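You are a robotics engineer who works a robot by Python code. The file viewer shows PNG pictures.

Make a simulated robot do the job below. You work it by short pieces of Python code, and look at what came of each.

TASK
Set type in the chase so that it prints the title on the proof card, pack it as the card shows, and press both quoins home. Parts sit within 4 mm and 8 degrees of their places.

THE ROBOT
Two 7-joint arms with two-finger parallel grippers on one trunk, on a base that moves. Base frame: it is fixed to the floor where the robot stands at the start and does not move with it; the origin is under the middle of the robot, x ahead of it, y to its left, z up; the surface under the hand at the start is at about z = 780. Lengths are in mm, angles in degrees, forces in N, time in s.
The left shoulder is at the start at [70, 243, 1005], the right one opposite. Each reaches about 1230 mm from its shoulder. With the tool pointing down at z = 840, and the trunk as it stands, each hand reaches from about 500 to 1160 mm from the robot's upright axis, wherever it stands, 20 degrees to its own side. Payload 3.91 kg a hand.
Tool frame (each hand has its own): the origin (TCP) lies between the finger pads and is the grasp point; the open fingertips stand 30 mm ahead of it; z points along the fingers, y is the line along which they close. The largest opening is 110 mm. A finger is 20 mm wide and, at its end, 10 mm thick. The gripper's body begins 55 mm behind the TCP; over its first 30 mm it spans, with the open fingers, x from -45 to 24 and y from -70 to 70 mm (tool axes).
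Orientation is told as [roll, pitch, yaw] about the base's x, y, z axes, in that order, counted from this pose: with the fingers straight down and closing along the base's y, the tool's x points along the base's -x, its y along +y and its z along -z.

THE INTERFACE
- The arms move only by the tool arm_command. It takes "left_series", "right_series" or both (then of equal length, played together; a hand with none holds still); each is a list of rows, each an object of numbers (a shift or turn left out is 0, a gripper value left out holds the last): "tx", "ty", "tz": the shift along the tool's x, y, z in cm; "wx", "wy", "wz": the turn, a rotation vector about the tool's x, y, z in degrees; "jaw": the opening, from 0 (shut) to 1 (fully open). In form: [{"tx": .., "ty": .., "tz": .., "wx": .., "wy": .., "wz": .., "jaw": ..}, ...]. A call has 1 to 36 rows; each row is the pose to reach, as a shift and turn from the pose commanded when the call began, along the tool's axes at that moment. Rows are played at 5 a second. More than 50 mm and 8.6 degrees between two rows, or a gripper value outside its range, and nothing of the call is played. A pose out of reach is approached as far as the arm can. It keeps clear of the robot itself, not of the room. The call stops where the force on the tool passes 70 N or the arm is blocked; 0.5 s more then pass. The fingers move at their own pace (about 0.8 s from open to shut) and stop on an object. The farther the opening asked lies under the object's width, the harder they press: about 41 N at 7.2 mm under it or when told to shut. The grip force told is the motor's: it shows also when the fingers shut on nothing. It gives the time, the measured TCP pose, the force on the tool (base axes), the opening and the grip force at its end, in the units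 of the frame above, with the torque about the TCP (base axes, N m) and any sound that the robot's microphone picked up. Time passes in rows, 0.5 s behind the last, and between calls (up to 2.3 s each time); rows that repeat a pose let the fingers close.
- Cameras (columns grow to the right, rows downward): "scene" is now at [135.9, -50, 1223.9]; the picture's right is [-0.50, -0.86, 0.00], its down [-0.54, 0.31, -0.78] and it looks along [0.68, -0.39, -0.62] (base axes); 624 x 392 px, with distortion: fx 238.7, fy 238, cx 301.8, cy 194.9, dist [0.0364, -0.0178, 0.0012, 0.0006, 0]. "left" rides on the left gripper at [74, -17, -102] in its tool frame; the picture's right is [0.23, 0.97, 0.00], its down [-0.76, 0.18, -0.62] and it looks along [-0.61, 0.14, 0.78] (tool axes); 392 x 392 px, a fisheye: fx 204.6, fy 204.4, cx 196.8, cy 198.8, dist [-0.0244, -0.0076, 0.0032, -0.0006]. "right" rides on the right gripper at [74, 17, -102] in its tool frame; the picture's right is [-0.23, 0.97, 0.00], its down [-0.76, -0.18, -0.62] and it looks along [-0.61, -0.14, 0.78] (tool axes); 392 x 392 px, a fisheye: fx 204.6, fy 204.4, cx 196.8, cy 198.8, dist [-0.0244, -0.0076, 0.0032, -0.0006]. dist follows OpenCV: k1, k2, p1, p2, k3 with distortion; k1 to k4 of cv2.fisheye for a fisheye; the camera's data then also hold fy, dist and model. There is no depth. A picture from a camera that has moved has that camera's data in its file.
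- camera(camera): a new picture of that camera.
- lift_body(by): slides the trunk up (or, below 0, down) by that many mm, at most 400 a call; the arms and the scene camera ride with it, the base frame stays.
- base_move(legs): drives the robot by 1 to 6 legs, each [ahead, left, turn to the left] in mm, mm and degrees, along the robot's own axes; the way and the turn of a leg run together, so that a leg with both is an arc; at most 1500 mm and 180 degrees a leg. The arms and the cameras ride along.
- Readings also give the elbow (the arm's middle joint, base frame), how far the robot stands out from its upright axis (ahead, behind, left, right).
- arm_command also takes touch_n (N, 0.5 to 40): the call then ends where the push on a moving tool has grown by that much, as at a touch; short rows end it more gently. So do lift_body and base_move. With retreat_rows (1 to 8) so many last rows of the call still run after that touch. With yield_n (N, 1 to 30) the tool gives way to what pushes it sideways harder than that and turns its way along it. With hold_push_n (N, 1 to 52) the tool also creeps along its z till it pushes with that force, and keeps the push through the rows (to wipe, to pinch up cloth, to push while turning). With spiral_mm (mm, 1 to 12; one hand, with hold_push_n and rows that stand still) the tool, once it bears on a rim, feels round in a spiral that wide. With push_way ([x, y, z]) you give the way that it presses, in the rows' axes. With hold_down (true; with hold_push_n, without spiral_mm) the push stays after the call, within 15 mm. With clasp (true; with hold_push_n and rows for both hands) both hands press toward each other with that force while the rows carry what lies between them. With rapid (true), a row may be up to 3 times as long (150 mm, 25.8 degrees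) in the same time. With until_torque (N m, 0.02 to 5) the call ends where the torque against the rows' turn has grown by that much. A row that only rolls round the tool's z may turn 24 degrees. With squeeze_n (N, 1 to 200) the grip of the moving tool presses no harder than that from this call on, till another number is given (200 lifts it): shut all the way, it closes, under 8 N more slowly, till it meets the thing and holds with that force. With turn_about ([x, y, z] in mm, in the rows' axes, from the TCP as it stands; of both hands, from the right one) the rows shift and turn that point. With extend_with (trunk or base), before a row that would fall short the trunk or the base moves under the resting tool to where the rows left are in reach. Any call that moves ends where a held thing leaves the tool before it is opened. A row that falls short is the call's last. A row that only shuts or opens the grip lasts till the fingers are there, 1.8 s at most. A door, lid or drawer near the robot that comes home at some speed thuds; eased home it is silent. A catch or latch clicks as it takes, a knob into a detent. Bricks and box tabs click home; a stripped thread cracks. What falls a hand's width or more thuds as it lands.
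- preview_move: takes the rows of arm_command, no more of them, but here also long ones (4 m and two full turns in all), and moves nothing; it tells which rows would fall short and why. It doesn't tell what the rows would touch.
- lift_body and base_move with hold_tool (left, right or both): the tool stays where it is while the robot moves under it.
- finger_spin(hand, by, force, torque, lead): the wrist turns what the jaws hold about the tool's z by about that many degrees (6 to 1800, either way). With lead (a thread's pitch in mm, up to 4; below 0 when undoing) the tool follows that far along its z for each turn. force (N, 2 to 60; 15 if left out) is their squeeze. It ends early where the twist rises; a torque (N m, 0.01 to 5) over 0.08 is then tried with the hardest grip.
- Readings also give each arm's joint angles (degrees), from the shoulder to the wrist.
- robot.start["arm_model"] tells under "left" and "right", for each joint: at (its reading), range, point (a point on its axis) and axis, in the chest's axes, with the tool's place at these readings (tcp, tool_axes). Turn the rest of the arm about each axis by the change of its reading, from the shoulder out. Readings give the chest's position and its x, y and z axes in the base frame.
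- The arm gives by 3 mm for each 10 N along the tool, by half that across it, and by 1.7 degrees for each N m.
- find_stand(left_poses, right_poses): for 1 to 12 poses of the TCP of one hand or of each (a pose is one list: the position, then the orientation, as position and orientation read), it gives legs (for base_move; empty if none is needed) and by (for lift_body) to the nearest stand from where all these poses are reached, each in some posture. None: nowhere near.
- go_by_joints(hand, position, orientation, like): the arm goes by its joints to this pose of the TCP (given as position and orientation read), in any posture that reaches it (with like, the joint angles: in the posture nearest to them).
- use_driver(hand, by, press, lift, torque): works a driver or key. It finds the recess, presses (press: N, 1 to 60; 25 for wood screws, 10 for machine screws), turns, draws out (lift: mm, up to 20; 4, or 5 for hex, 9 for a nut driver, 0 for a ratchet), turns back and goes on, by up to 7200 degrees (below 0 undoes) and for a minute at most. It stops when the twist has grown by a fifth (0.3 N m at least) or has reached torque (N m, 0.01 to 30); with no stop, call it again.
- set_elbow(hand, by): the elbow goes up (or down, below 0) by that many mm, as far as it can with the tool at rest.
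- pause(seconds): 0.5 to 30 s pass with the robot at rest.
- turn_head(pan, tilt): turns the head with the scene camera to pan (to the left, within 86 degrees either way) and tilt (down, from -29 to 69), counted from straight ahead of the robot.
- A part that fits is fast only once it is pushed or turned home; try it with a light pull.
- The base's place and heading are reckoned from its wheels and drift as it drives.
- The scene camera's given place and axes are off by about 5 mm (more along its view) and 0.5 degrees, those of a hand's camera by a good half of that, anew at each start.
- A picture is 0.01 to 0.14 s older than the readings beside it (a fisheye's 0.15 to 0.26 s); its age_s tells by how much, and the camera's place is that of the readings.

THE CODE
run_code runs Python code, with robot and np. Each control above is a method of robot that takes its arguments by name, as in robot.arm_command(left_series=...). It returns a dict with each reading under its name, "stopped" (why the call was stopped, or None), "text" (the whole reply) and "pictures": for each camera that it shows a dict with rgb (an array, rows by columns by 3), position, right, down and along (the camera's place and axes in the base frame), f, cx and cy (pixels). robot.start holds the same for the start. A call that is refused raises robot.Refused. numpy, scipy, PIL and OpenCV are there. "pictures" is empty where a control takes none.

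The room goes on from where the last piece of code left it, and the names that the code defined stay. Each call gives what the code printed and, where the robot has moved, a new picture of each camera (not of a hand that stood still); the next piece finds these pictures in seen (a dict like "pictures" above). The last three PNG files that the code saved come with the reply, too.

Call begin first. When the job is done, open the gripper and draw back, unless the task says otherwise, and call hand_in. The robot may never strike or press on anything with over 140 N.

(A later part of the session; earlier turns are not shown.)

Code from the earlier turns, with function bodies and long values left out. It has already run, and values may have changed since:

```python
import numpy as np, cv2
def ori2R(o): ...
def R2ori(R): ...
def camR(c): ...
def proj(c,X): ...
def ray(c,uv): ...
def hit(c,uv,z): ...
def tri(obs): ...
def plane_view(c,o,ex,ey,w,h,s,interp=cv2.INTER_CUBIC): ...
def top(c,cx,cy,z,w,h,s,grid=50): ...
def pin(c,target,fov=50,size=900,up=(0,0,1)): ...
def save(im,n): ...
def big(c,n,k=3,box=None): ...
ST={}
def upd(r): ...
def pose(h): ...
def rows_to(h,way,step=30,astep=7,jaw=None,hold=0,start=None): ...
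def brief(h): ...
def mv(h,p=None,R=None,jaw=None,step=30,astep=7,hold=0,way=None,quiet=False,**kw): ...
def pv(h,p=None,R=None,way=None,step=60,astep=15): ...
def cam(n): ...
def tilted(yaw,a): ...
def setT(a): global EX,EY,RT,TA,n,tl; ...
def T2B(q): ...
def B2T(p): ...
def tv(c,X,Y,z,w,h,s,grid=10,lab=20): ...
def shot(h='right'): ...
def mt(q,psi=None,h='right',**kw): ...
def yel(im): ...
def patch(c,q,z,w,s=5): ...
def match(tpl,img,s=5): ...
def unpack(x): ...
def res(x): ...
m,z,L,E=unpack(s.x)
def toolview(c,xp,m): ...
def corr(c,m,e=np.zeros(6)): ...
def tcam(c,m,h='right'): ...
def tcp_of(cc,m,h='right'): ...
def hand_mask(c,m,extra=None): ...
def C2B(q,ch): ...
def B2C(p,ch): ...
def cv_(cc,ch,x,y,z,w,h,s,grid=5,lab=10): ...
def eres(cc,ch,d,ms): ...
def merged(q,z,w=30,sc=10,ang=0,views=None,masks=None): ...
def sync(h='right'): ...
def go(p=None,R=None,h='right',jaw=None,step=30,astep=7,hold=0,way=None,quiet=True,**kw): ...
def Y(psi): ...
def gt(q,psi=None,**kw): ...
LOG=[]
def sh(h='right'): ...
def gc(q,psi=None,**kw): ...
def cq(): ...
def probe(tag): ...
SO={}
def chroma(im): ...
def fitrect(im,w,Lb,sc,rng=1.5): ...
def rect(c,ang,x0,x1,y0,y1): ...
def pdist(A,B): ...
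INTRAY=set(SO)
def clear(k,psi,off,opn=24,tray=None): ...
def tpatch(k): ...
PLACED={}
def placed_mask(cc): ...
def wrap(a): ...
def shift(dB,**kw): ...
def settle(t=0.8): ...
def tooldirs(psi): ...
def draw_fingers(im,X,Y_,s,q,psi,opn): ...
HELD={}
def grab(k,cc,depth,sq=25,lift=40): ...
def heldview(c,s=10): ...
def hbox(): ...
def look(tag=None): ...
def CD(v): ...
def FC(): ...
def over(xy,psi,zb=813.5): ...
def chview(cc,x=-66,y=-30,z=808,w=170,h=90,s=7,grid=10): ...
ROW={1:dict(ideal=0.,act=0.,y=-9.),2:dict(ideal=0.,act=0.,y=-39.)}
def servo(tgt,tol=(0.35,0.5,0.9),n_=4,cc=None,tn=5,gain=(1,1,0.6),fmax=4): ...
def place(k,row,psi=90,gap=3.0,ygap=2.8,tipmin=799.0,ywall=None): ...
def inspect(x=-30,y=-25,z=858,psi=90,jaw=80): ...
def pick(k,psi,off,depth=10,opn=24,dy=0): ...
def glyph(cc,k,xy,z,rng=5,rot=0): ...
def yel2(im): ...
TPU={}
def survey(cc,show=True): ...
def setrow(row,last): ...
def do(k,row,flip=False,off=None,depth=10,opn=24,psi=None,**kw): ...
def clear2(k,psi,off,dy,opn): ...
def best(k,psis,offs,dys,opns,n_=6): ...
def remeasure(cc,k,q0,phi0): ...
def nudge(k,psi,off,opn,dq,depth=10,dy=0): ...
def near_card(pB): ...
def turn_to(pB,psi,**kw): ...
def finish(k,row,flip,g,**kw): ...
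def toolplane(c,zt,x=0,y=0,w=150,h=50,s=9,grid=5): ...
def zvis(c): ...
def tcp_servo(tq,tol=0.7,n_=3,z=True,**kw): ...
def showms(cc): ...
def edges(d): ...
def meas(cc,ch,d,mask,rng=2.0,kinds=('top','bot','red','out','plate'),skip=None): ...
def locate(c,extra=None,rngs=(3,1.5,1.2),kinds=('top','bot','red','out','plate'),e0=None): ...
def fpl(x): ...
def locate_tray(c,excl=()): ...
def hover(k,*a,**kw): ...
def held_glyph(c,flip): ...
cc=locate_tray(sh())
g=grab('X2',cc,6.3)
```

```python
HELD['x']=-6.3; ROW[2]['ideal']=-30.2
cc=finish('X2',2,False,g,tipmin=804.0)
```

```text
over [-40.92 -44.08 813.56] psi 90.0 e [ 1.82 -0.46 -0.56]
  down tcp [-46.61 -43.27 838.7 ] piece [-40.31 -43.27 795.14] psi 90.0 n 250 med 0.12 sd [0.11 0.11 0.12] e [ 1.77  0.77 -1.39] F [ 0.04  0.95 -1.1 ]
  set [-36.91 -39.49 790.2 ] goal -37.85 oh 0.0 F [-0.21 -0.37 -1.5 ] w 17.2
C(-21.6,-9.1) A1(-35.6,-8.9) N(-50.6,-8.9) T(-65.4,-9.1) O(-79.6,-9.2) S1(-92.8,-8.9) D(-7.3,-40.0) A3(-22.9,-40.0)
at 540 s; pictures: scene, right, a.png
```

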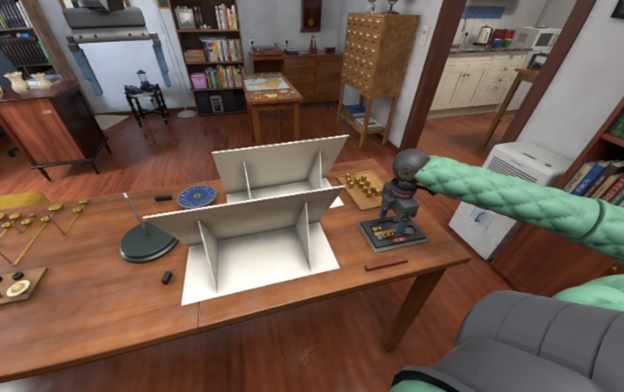

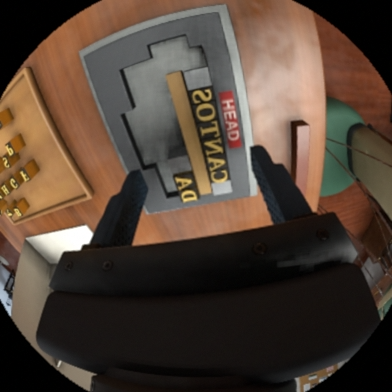

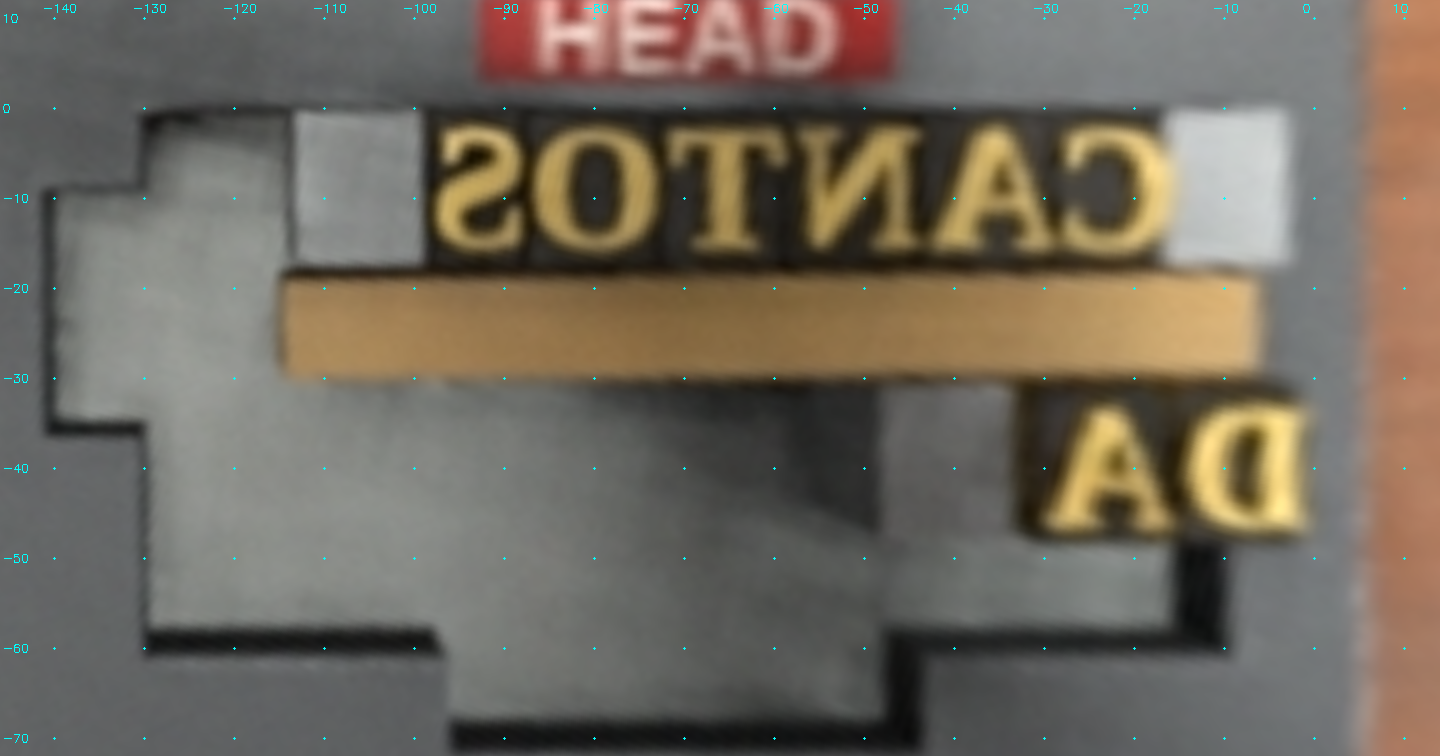

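```python
PLACED['X2']=(-38.6,-39.8,15.1,18,806); ROW[2].update(act=-46.2,ideal=-45.0)
best('G',[98,94],[-8,-6,-3,0],[0,1,-1],[21,22,23],4)
cc=nudge('G',98,-6,22.5,(14,0),depth=9)
print(clear2('S2',165.5,5.2,0,24),clear2('S2',-14.5,-5.2,0,24))
```

```text
([(3.3, 'H'), (3.7, 'G'), (3.7, 'G')], 98, -8, 0, 23)
([(3.2, 'G'), (3.2, 'G'), (3.8, 'H')], 98, -8, 0, 22)
([(3.2, 'G'), (3.2, 'G'), (3.6, 'H')], 98, -6, 0, 22)
([(3.2, 'G'), (3.2, 'G'), (3.3, 'H')], 98, -3, 0, 22)
G [(3.3, 'H'), (3.5, 'G'), (3.5, 'G')]
G hover err [-0.54 -0.25  1.11] psi 98.4 n 10 0.05 e [ 0.14 -0.78 -1.72] w 22.6
w 14.2 [-456.32 -814.58  828.82]
[-441.21 -814.91  832.46]
[-441.45 -814.81  829.77] [0.0, 0.0, -0.2]
remeasure G (np.float32(0.9660975), array([-447.06, -815.99]), np.float64(5.994864730763286))
[(3.0, 'S2'), (3.0, 'S2'), (5.7, 'P')] [(3.0, 'S2'), (3.0, 'S2'), (5.7, 'P')]
at 558 s; pictures: scene, right, h.png, a.png
```

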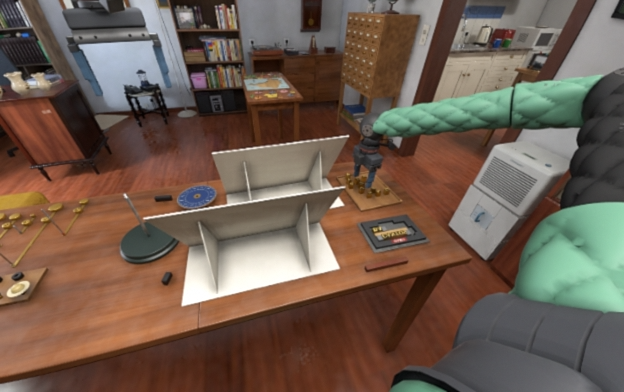

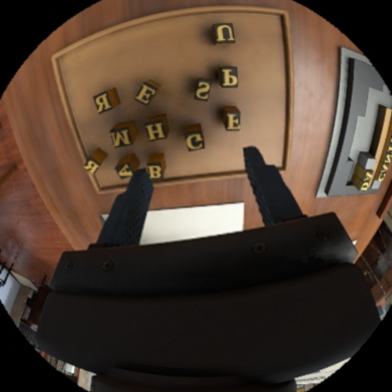

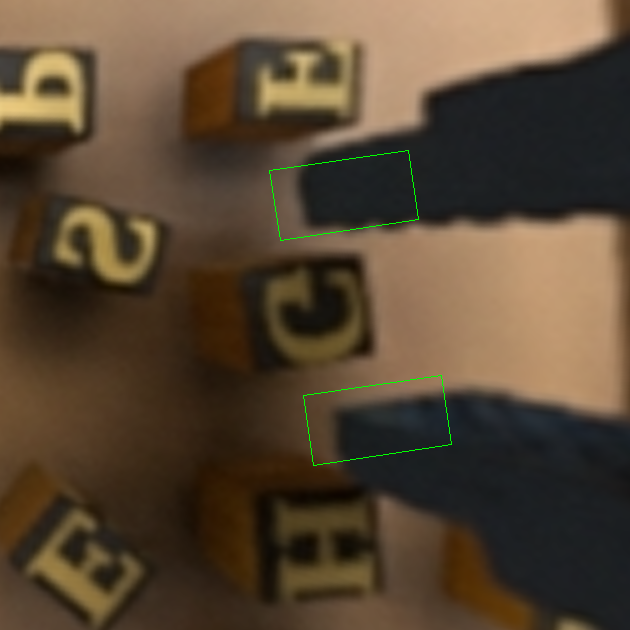

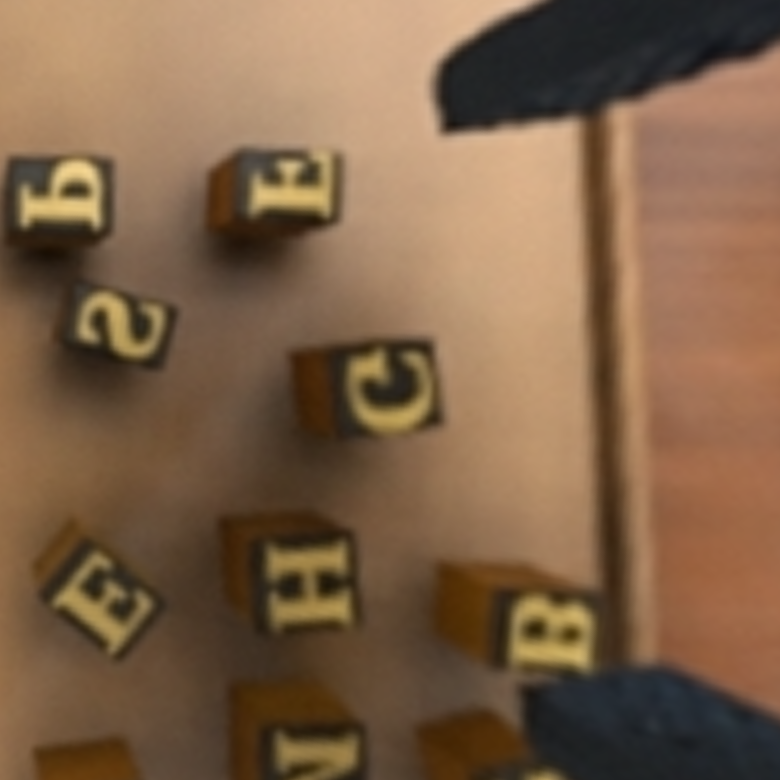

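```python
print(ST['right_elbow'],ST['right_joint angles'])
cc=do('S2',2,flip=True,depth=7.5,tipmin=804.2)
print(ST['right_elbow'],ST['right_joint angles'])
```

```text
[219.4, -756.5, 1252.4] [-47.0, 107.0, 27.9, 101.2, 97.7, -67.7, -63.1]
S2 clearance (np.float64(5.7), 'P')
S2 hover err [ 0.11 -0.07 -0.17] psi -14.4 n 8 0.04 e [-0.89  0.35 -0.64] w 24.1
grab S2 x 4.95 y -0.45 top 22.24 n 6 w 16.9 gf 23.1 F [0.0, 1.0, -0.8]
  lifted w 16.9 gf 23.4 F [-1.3, -0.8, -0.5]
held glyph dx -0.38 y -0.04 score 0.96
  over [-54.35 -43.53 813.04] psi -90.0 e [ 0.32  0.49 -2.04]
  down tcp [-58.17 -43.49 838.28] piece [-53.6  -43.5  792.04] psi -90.1 n 146 med 0.11 sd [0.13 0.18 0.15] e [ 1.93 -0.02 -1.36] F [-0.26 -0.18  0.1 ]
  set [-50.53 -39.71 788.74] goal -50.7 oh 0.0 F [-2.09  0.03  0.2 ] w 16.9
C(-21.6,-9.1) A1(-35.6,-9.0) N(-50.7,-8.9) T(-65.4,-9.0) O(-79.6,-9.2) S1(-92.8,-8.9) D(-7.3,-40.1) A3(-21.6,-40.0) S2(-49.9,-40.7)
[-44.2, -739.8, 972.6] [-38.8, 64.4, 40.0, 126.4, 72.8, -99.8, 124.2]
at 586 s; pictures: scene, right, h.png, a.png
```

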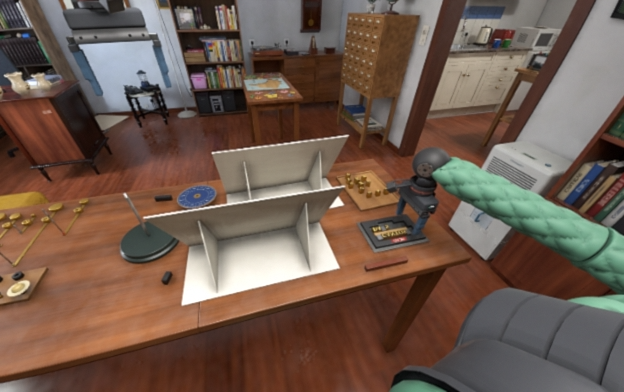

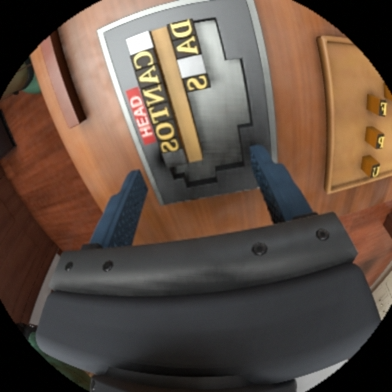

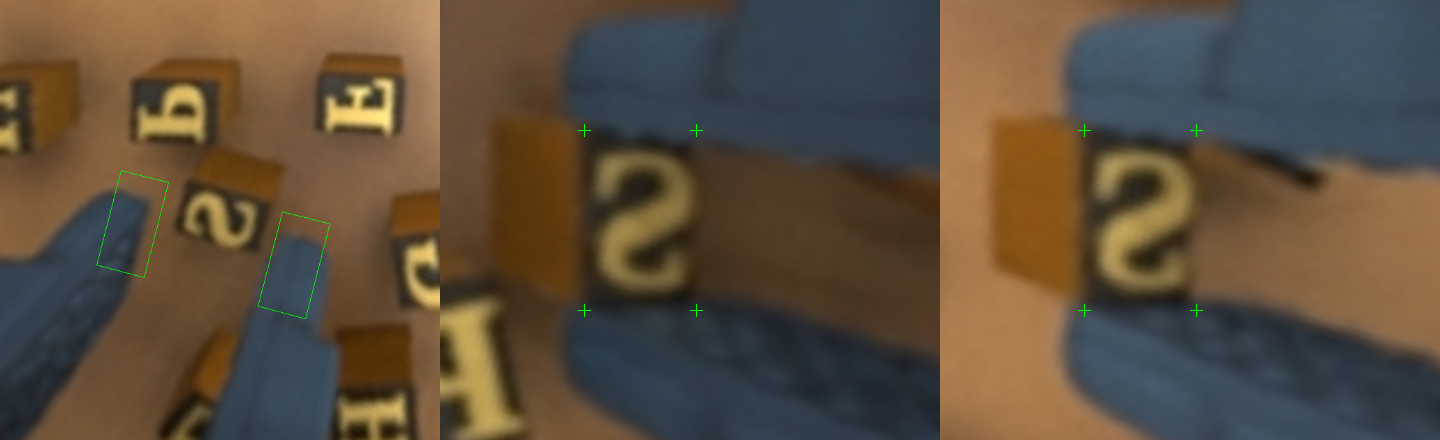

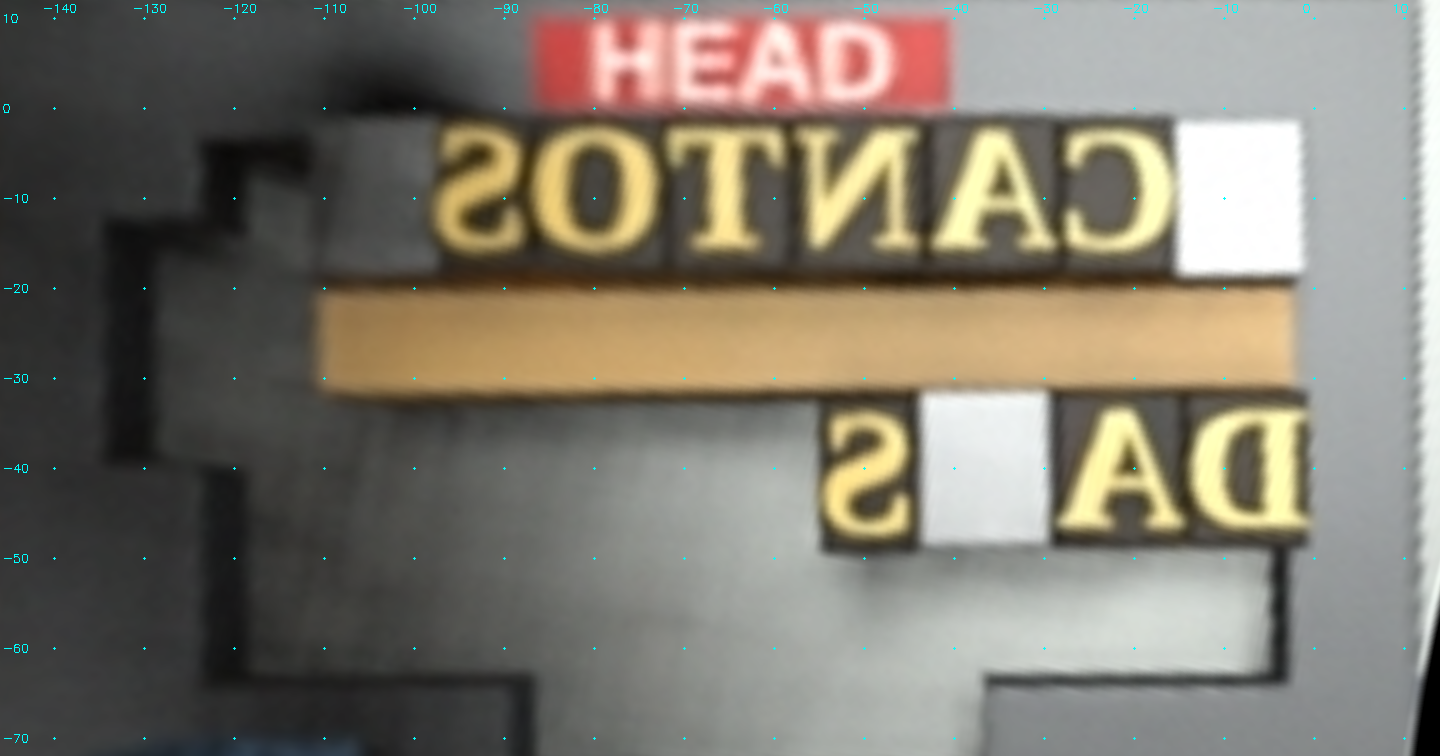

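```python
ROW[2]['ideal']=-55.5
for o_ in (2,0,-1,-2,-3): print(o_,clear2('E',SO['E']['phi'],o_,0,23.5))
cc=do('E',2,flip=True,off=-1.0,opn=23.5,depth=7.5,tipmin=804.2)
```

```text
2 [(1.0, 'H'), (2.7, 'E'), (2.8, 'E')]
0 [(2.3, 'H'), (2.7, 'E'), (2.7, 'E')]
-1 [(2.7, 'E'), (2.8, 'E'), (3.1, 'H')]
-2 [(2.7, 'E'), (2.8, 'E'), (4.0, 'H')]
-3 [(2.7, 'E'), (2.7, 'E'), (4.9, 'H')]
E clearance (np.float64(3.1), 'H')
E hover err [ 0.61  0.14 -0.02] psi 140.5 n 6 0.04 e [ 1.99  0.2  -0.6 ] w 24.2
grab E x -1.93 y 1.50 top 22.70 n 4 w 16.7 gf 22.6 F [1.2, -0.3, 1.1]
  lifted w 16.7 gf 22.4 F [-0.3, -0.3, -0.6]
held glyph dx -0.01 y 0.01 score 0.90
  over [-70.96 -44.08 811.45] psi -90.1 e [ 0.46  0.58 -0.94]
  down tcp [-67.48 -42.69 839.17] piece [-69.43 -42.69 792.46] psi -90.1 n 178 med 0.16 sd [0.13 0.16 0.15] e [ 1.02  1.09 -0.92] F [-0.62  0.34 -0.3 ]
  set [-67.14 -40.22 788.16] goal -67.55 oh 5.4 F [-0.77 -0.95 -0.2 ] w 16.7
C(-21.7,-9.1) A1(-35.7,-9.0) N(-50.7,-8.8) T(-65.5,-8.9) O(-79.6,-9.1) S1(-92.8,-8.8) D(-7.4,-40.0) A3(-21.7,-39.9) S2(-50.0,-41.5) E(-66.2,-39.7)
at 621 s; pictures: scene, right, h.png, a.png
```

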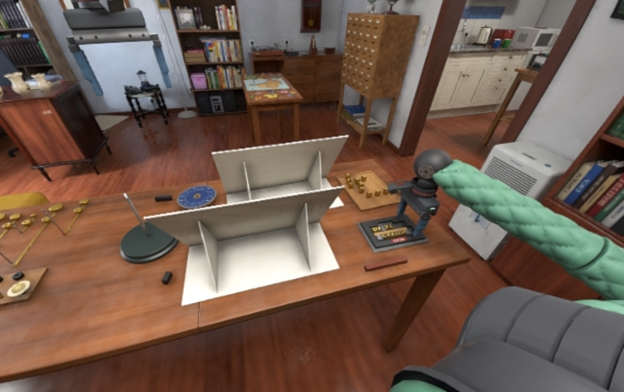

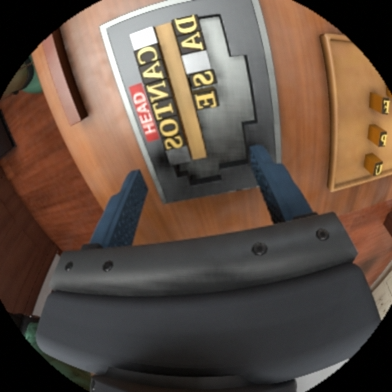

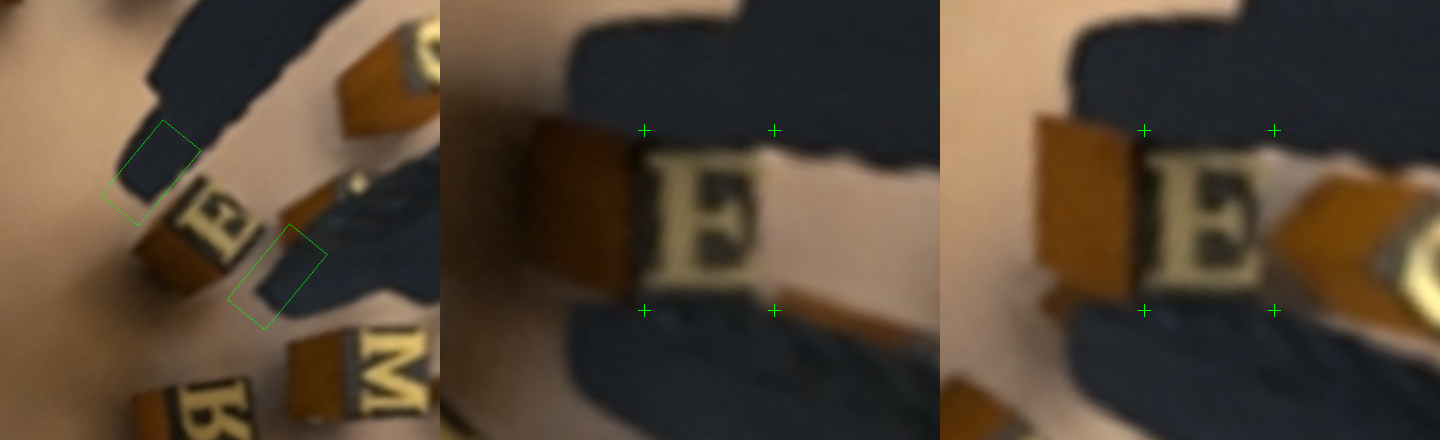

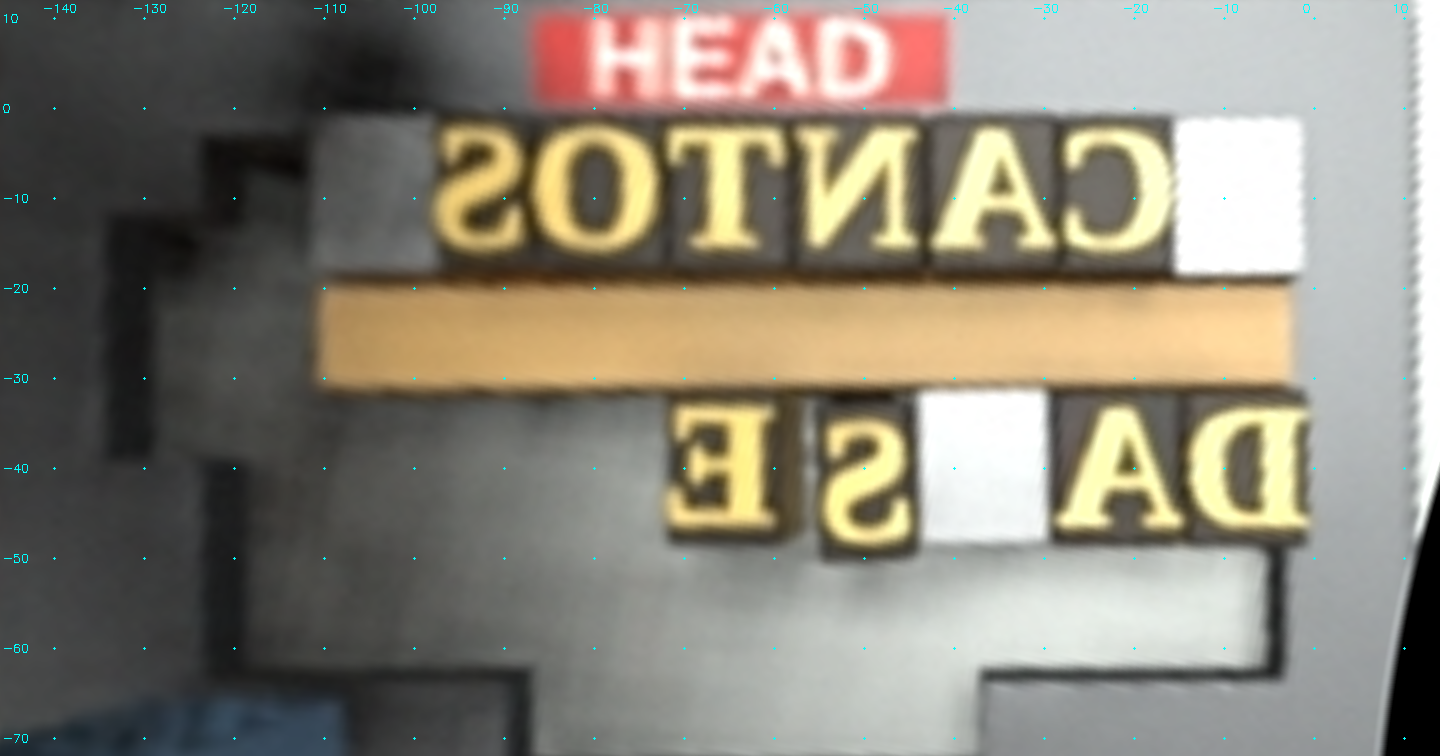

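```python
cc=do('R1',2,flip=True,depth=7.5,tipmin=804.2)
```

```text
R1 clearance (np.float64(5.4), 'M')
R1 hover err [ 0.51  0.01 -1.62] psi 5.3 n 9 0.03 e [ 0.2  -0.08 -0.63] w 23.7
grab R1 x 3.05 y 1.72 top 20.85 n 7 w 17.2 gf 23.5 F [0.2, 0.5, 0.7]
  lifted w 17.2 gf 23.0 F [-0.2, -0.5, -0.7]
held glyph dx 0.19 y 0.02 score 0.91
  over [-82.66 -43.76 812.97] psi -90.2 e [ 0.48  0.01 -0.65]
  down tcp [-86.4  -43.44 837.75] piece [-83.16 -43.45 792.9 ] psi -90.2 n 199 med 0.13 sd [0.12 0.13 0.14] e [ 1.8  -0.04 -1.16] F [-0.29  0.65 -0.9 ]
  set [-76.27 -39.87 789.47] goal -76.1 oh 0.0 F [-3.41 -0.46 -0.1 ] w 17.2
C(-21.7,-9.0) A1(-35.7,-8.9) N(-50.7,-8.8) T(-65.4,-9.1) O(-79.6,-9.4) S1(-93.2,-8.9) D(-7.4,-39.9) A3(-21.7,-39.8) S2(-49.6,-41.4) E(-62.0,-39.6) R1(-76.1,-40.5)
at 652 s; pictures: scene, h.png, a.png
```

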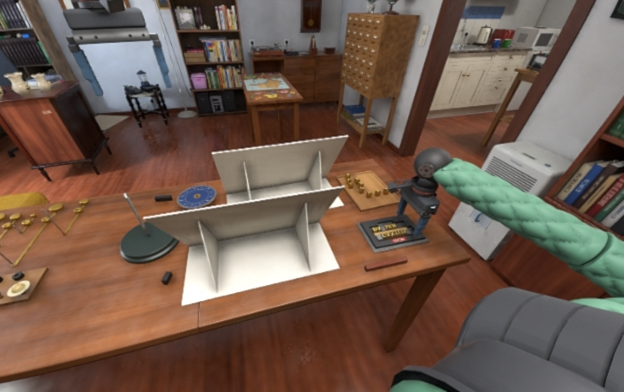

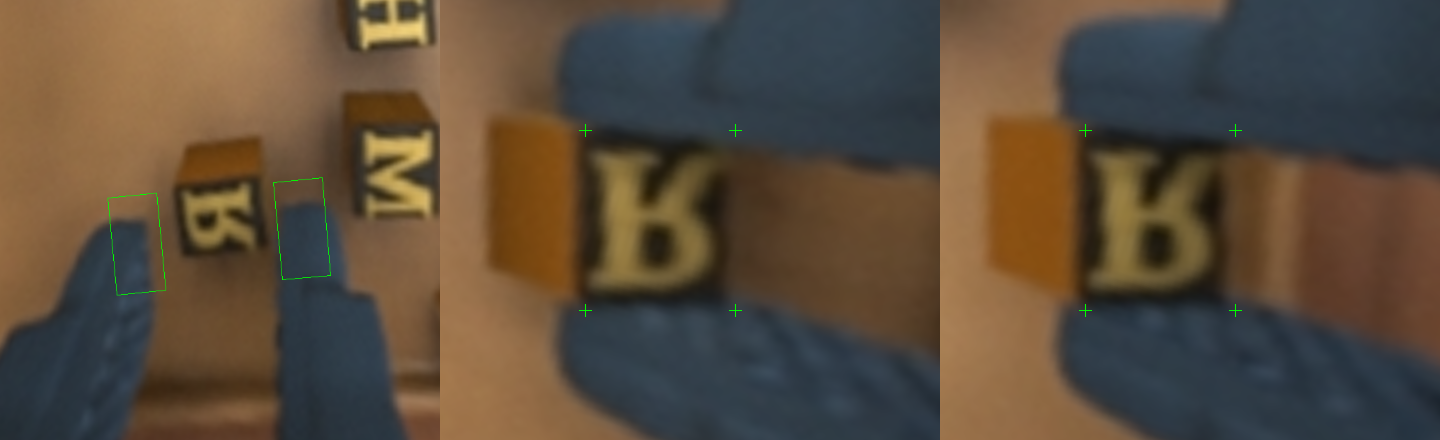

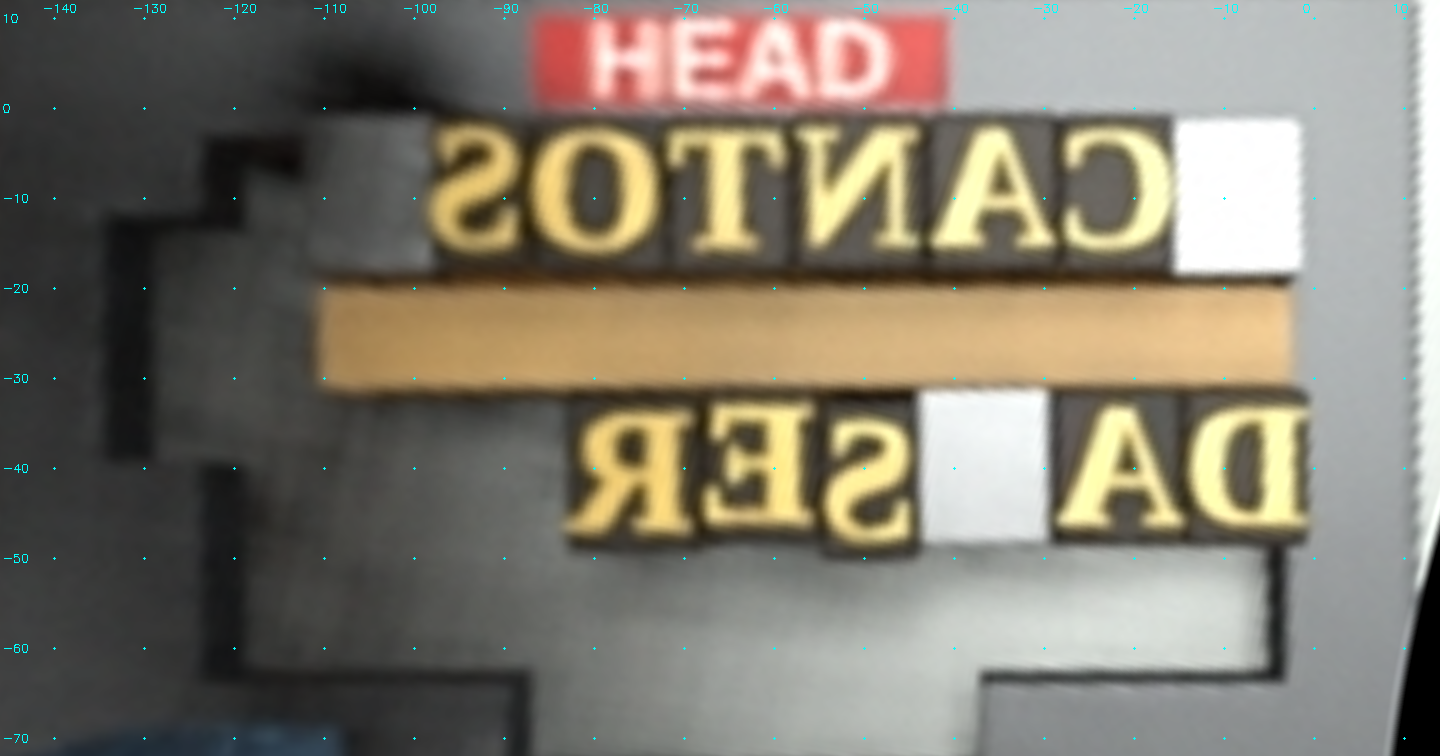

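```python
cc=do('R2',2,depth=7.5,tipmin=804.2)
```

```text
R2 clearance (np.float64(12.4), 'M')
R2 hover err [-0.37 -0.05  1.26] psi 131.4 n 5 0.03 e [ 2.23  0.86 -1.59] w 23.9
grab R2 x -4.97 y 0.25 top 21.72 n 3 w 16.9 gf 23.3 F [0.4, -0.4, 0.8]
  lifted w 16.9 gf 24.1 F [0.7, -0.2, -0.2]
held glyph dx 0.68 y -0.22 score 0.87
  over [-93.17 -44.22 813.33] psi 89.8 e [ 3.25 -0.99 -0.31]
  down tcp [-98.1  -42.75 838.68] piece [-93.81 -42.77 792.97] psi 89.7 n 163 med 0.15 sd [0.2  0.13 0.13] e [ 2.07 -0.02 -0.52] F [ 0.74  0.32 -0.9 ]
  set [-90.81 -39.56 787.81] goal -91.1 oh 0.0 F [ 0.47 -0.18 -0.7 ] w 16.9
C(-21.7,-9.1) A1(-35.6,-8.9) N(-50.7,-8.9) T(-65.4,-9.2) O(-79.7,-9.2) S1(-93.3,-8.8) D(-7.2,-40.0) A3(-21.6,-39.9) S2(-49.6,-41.5) E(-62.0,-39.7) R1(-76.1,-40.7) R2(-91.7,-39.7)
at 685 s; pictures: scene, right, h.png, a.png
```

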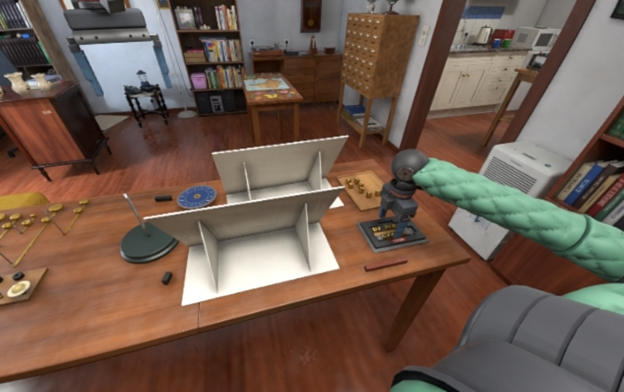

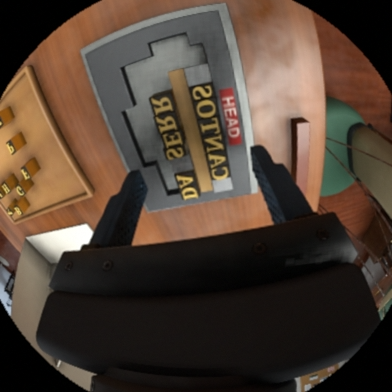

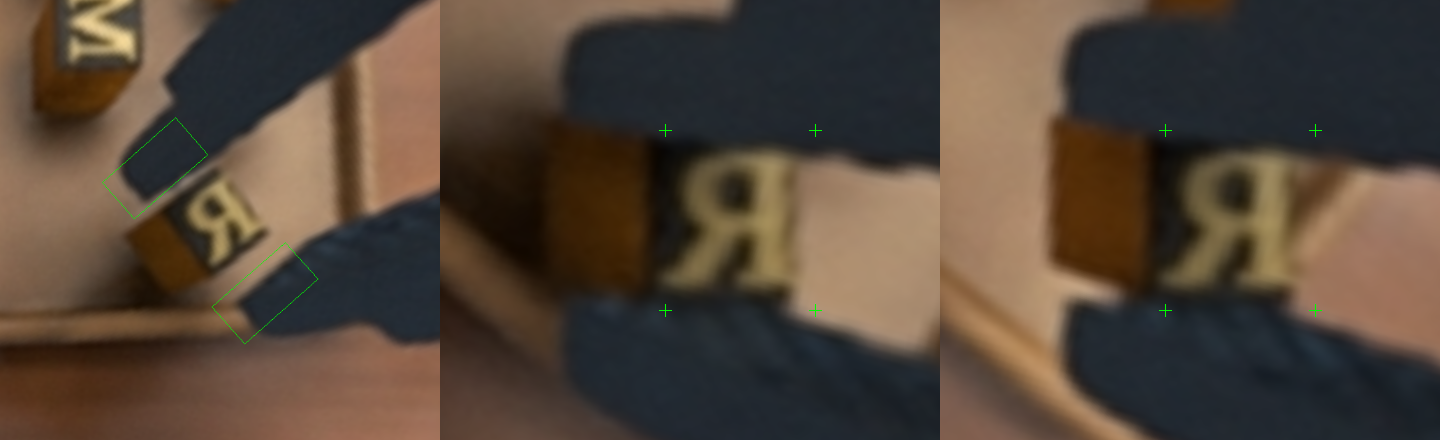

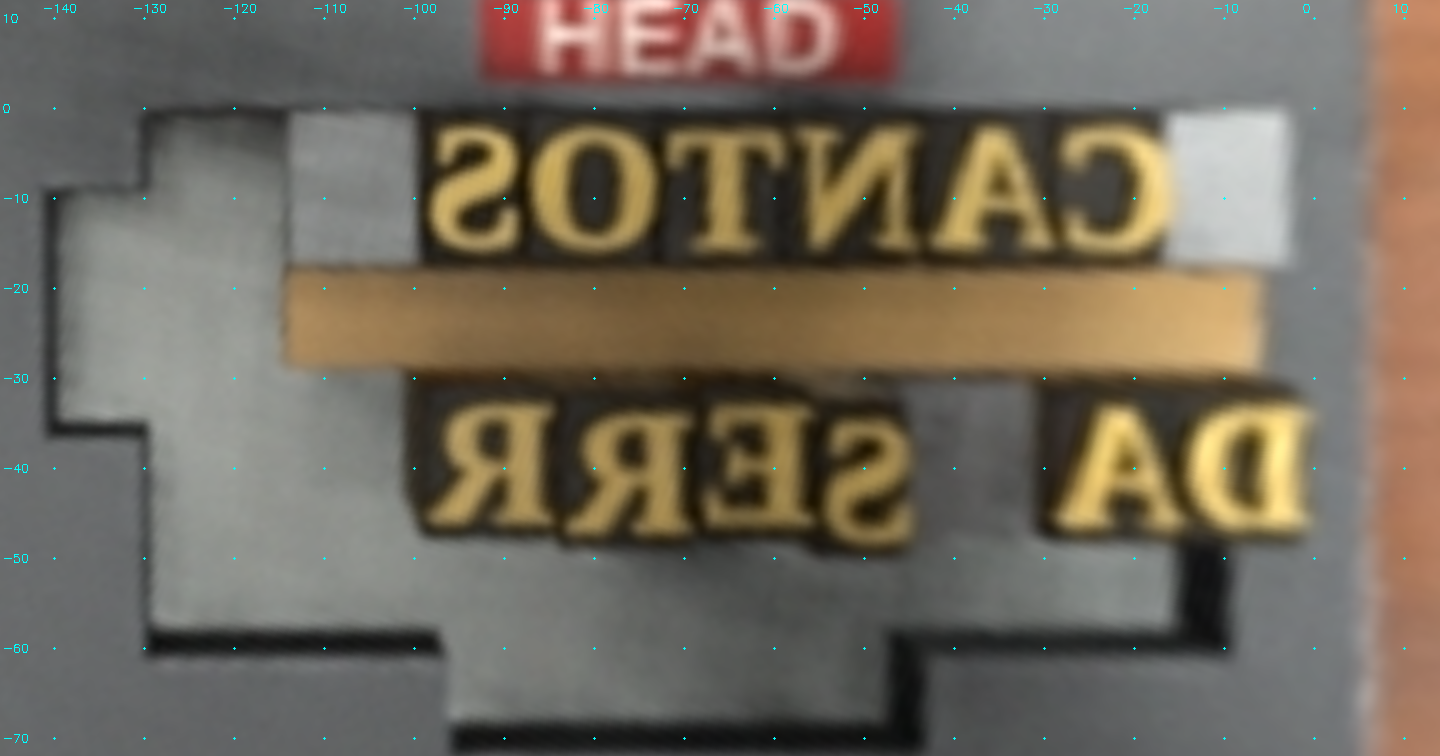

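```python
cc=nudge('B',SO['B']['phi'],0,28,(0,11),depth=9,dy=-2.5)
print([clear2('A2',105.1,o_,0,24) for o_ in(0,-3.3)])
```

```text
B [(2.5, 'B'), (4.7, 'H'), (7.0, 'M')]
B hover err [ 0.14  0.13 -0.87] psi -1.2 n 6 0.05 e [-1.08  2.7  -0.34] w 28.4
w 17.1 [-422.76 -856.07  828.12]
[-423.04 -845.16  830.81]
[-422.56 -844.57  829.26] [-0.4, 0.4, -0.8]
remeasure B (np.float32(0.9816134), array([-422.16, -844.78]), np.float64(-1.21548399174821))
[[(3.0, 'A2'), (3.0, 'A2'), (11.7, 'M')], [(3.0, 'A2'), (3.0, 'A2'), (11.1, 'B')]]
at 704 s; pictures: scene, right, h.png, a.png
```

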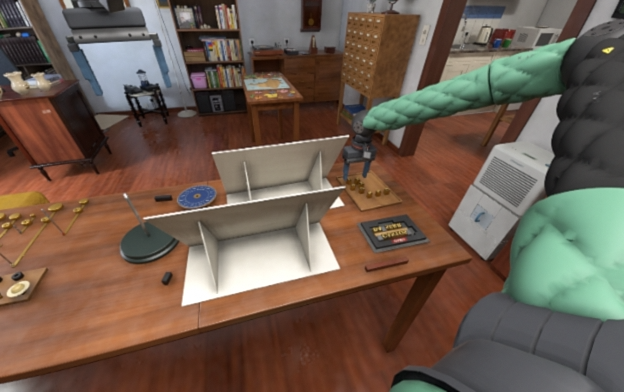

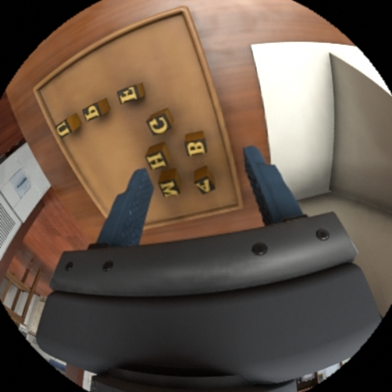

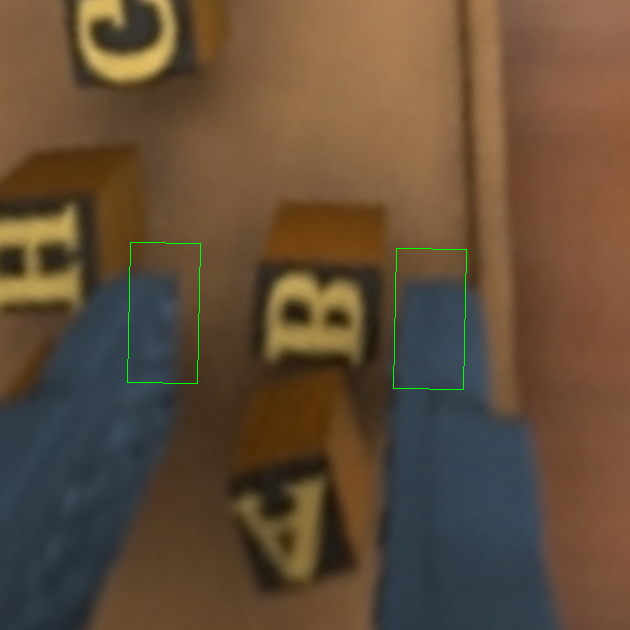

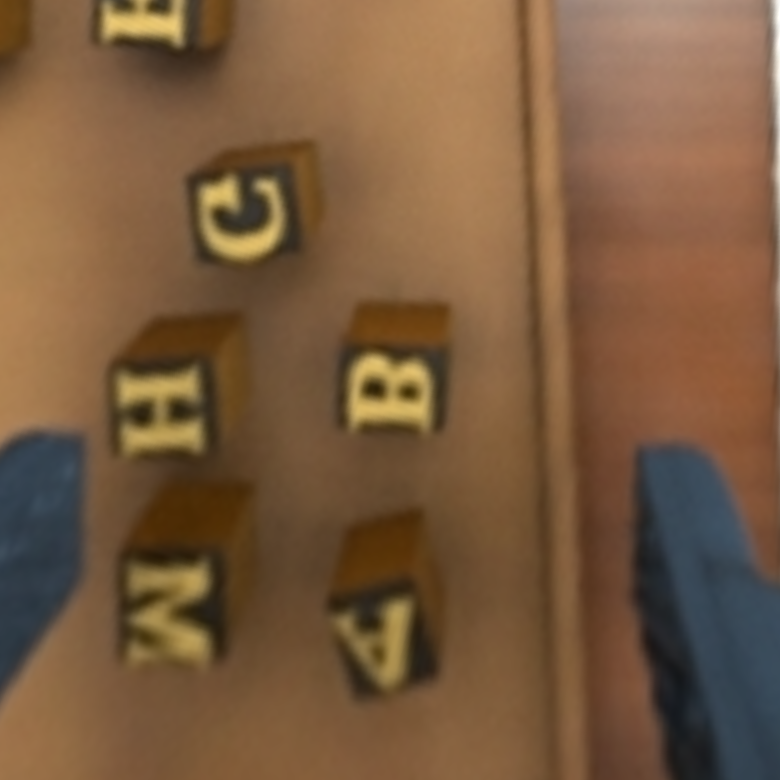

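```python
ROW[2]['ideal']=-98.3
cc=do('A2',2,flip=True,depth=7.5,tipmin=804.2)
print(INTRAY)
```

```text
A2 clearance (np.float64(11.1), 'B')
A2 hover err [0.44 0.28 2.98] psi 105.5 n 6 0.07 e [ 0.6   0.75 -1.05] w 24.1
grab A2 x 1.84 y 0.67 top 22.00 n 6 w 17.1 gf 23.6 F [0.5, 0.4, 0.9]
  lifted w 17.1 gf 23.5 F [-0.7, -0.8, -0.6]
held glyph dx 0.34 y -0.31 score 0.75
  over [-109.56  -44.46  812.29] psi -90.2 e [ 0.28  0.68 -0.55]
  down tcp [-111.57  -43.7   839.82] piece [-109.39  -43.71  793.82] psi -90.1 n 172 med 0.11 sd [0.14 0.1  0.14] e [ 0.24 -0.23 -0.98] F [ 0.44 -0.08 -1.  ]
  set [-106.3   -39.47  788.38] goal -106.22 oh 0.3 F [-0.03  0.1  -1.1 ] w 17.1
t=734.3 right p=[459.5, -625.0, 835.9] o=[0.0, 0.4, -106.0] F=[-0.1, -0.4, 0.8] M=[-0.01, 0.0, 0.0] w=26.9 gf=0.0 el=[106.4, -737.5, 1378.6] j=[-1.7, 116.5, -35.1, 124.3, 94.9, -45.4, 130.2] stop=stopped in row 2 (right hand): the force on the tool passed its limit at 119 N (the readings are from after the stop); the commanded pose is now the measured one
   >> right joints allow a turn about the tool's z of: [40.0, -300.0] | stops so far: 1, the hardest at 119 N | stopped in row 2 (right hand): the force on the tool passed its limit at 119 N (the readings are from after the stop); the commanded pose is now the measured one
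  >> ['stops so far: 1, the hardest at 119 N']
  >> ['stops so far: 1, the hardest at 119 N']
  >> ['stops so far: 1, the hardest at 119 N']
C(-21.7,-9.1) A1(-35.7,-8.9) N(-50.7,-8.9) T(-65.5,-9.2) O(-79.7,-9.1) S1(-93.2,-8.8) D(-7.4,-40.0) A3(-21.7,-39.9) S2(-49.6,-41.6) E(-62.0,-39.8) R1(-75.5,-40.7) R2(-90.6,-39.5) A2(-105.9,-39.9)
{'U', 'G', 'H', 'P', 'M', 'F', 'B'}
at 737 s; hardest force stop 119 N; pictures: scene, right, h.png, a.png
```

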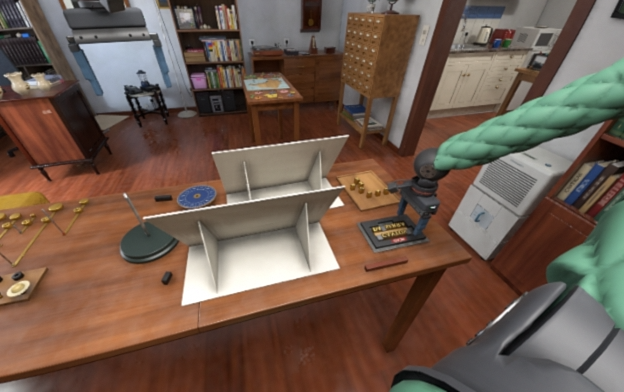

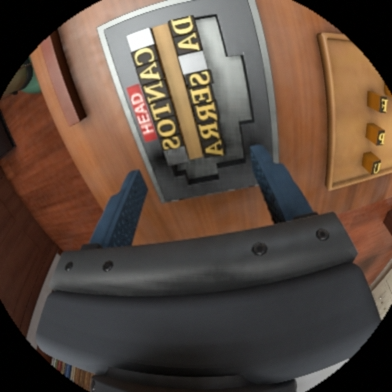

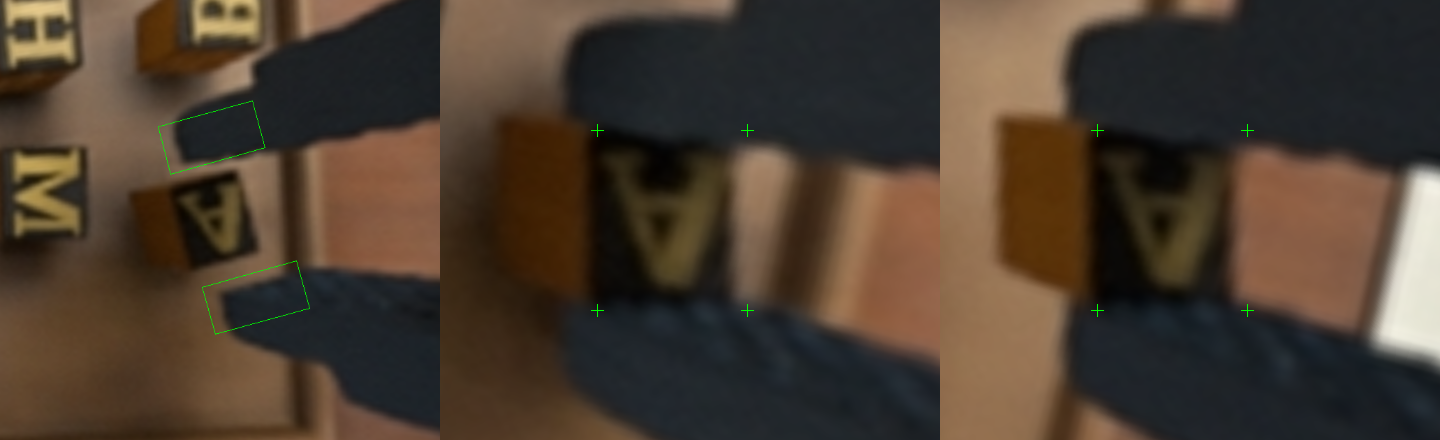

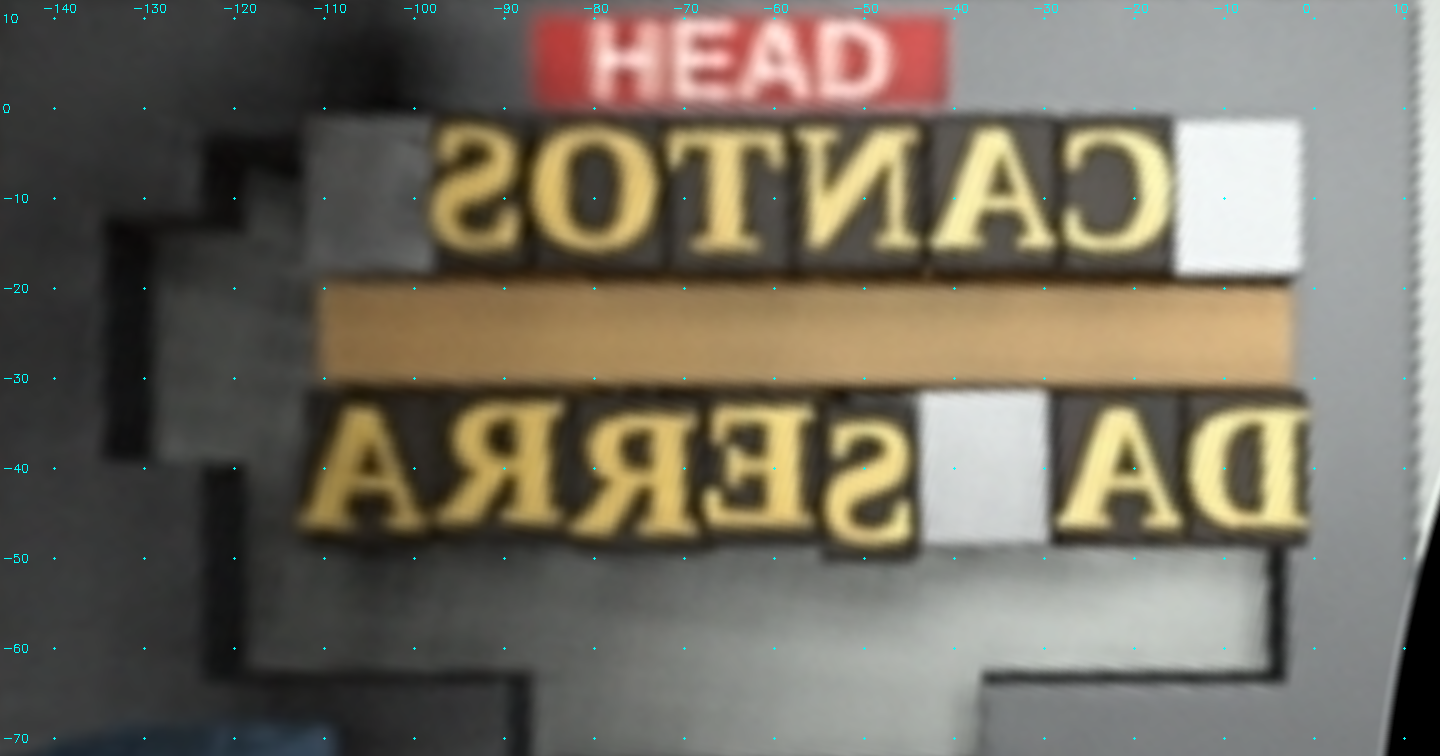

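```python
cc=look('now'); print(ST['right_elbow'],ST['right_joint angles'])
shift([0,0,20])
for w0,w1 in [(17,21),(17,23),(14,20)]:
    go(jaw=w0,hold=6); a=ST['right_grip_width']; t0=ST['t']
    go(jaw=w1); b=ST['right_grip_width']; t1=ST['t']; c=sh(); settle(0.5)
    print(w0,w1,a,b,ST['right_grip_width'],round(t1-t0,1))
print([(round(c_['w'],1),c_['tp']) for c_ in LOG[-12:-4]])
```

```text
now tcp [-110.48  -24.03  854.71] piece None psi -90.3 n 271 med 0.13 sd [0.14 0.12 0.12] e [ 0.87 -0.84  0.01] F [-0.63 -0.7  -0.3 ]
[93.6, -723.7, 1402.1] [1.0, 119.5, -37.9, 126.7, 95.9, -44.3, 130.0]
  >> ['stops so far: 1, the hardest at 119 N']
  >> ['stops so far: 1, the hardest at 119 N']
  >> ['stops so far: 1, the hardest at 119 N']
17 21 17.0 21.4 21.4 0.5
  >> ['stops so far: 1, the hardest at 119 N']
  >> ['stops so far: 1, the hardest at 119 N']
17 23 17.4 23.3 23.3 0.6
  >> ['stops so far: 1, the hardest at 119 N']
  >> ['stops so far: 1, the hardest at 119 N']
14 20 14.5 20.5 20.5 0.6
[(17.1, array([ 461. , -630.3,  861.1])), (17.1, array([ 462.1, -628.3,  859.7])), (17.1, array([ 462.8, -628.4,  840. ])), (17.1, array([ 459.4, -627.3,  838.2])), (17.1, array([ 459.5, -626.5,  837.6])), (17.1, array([ 460.8, -623.9,  836.3])), (17.1, array([ 458.1, -625.3,  835.4])), (79.9, array([ 443.1, -623.3,  855.7]))]
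at 749 s; pictures: scene, right
```

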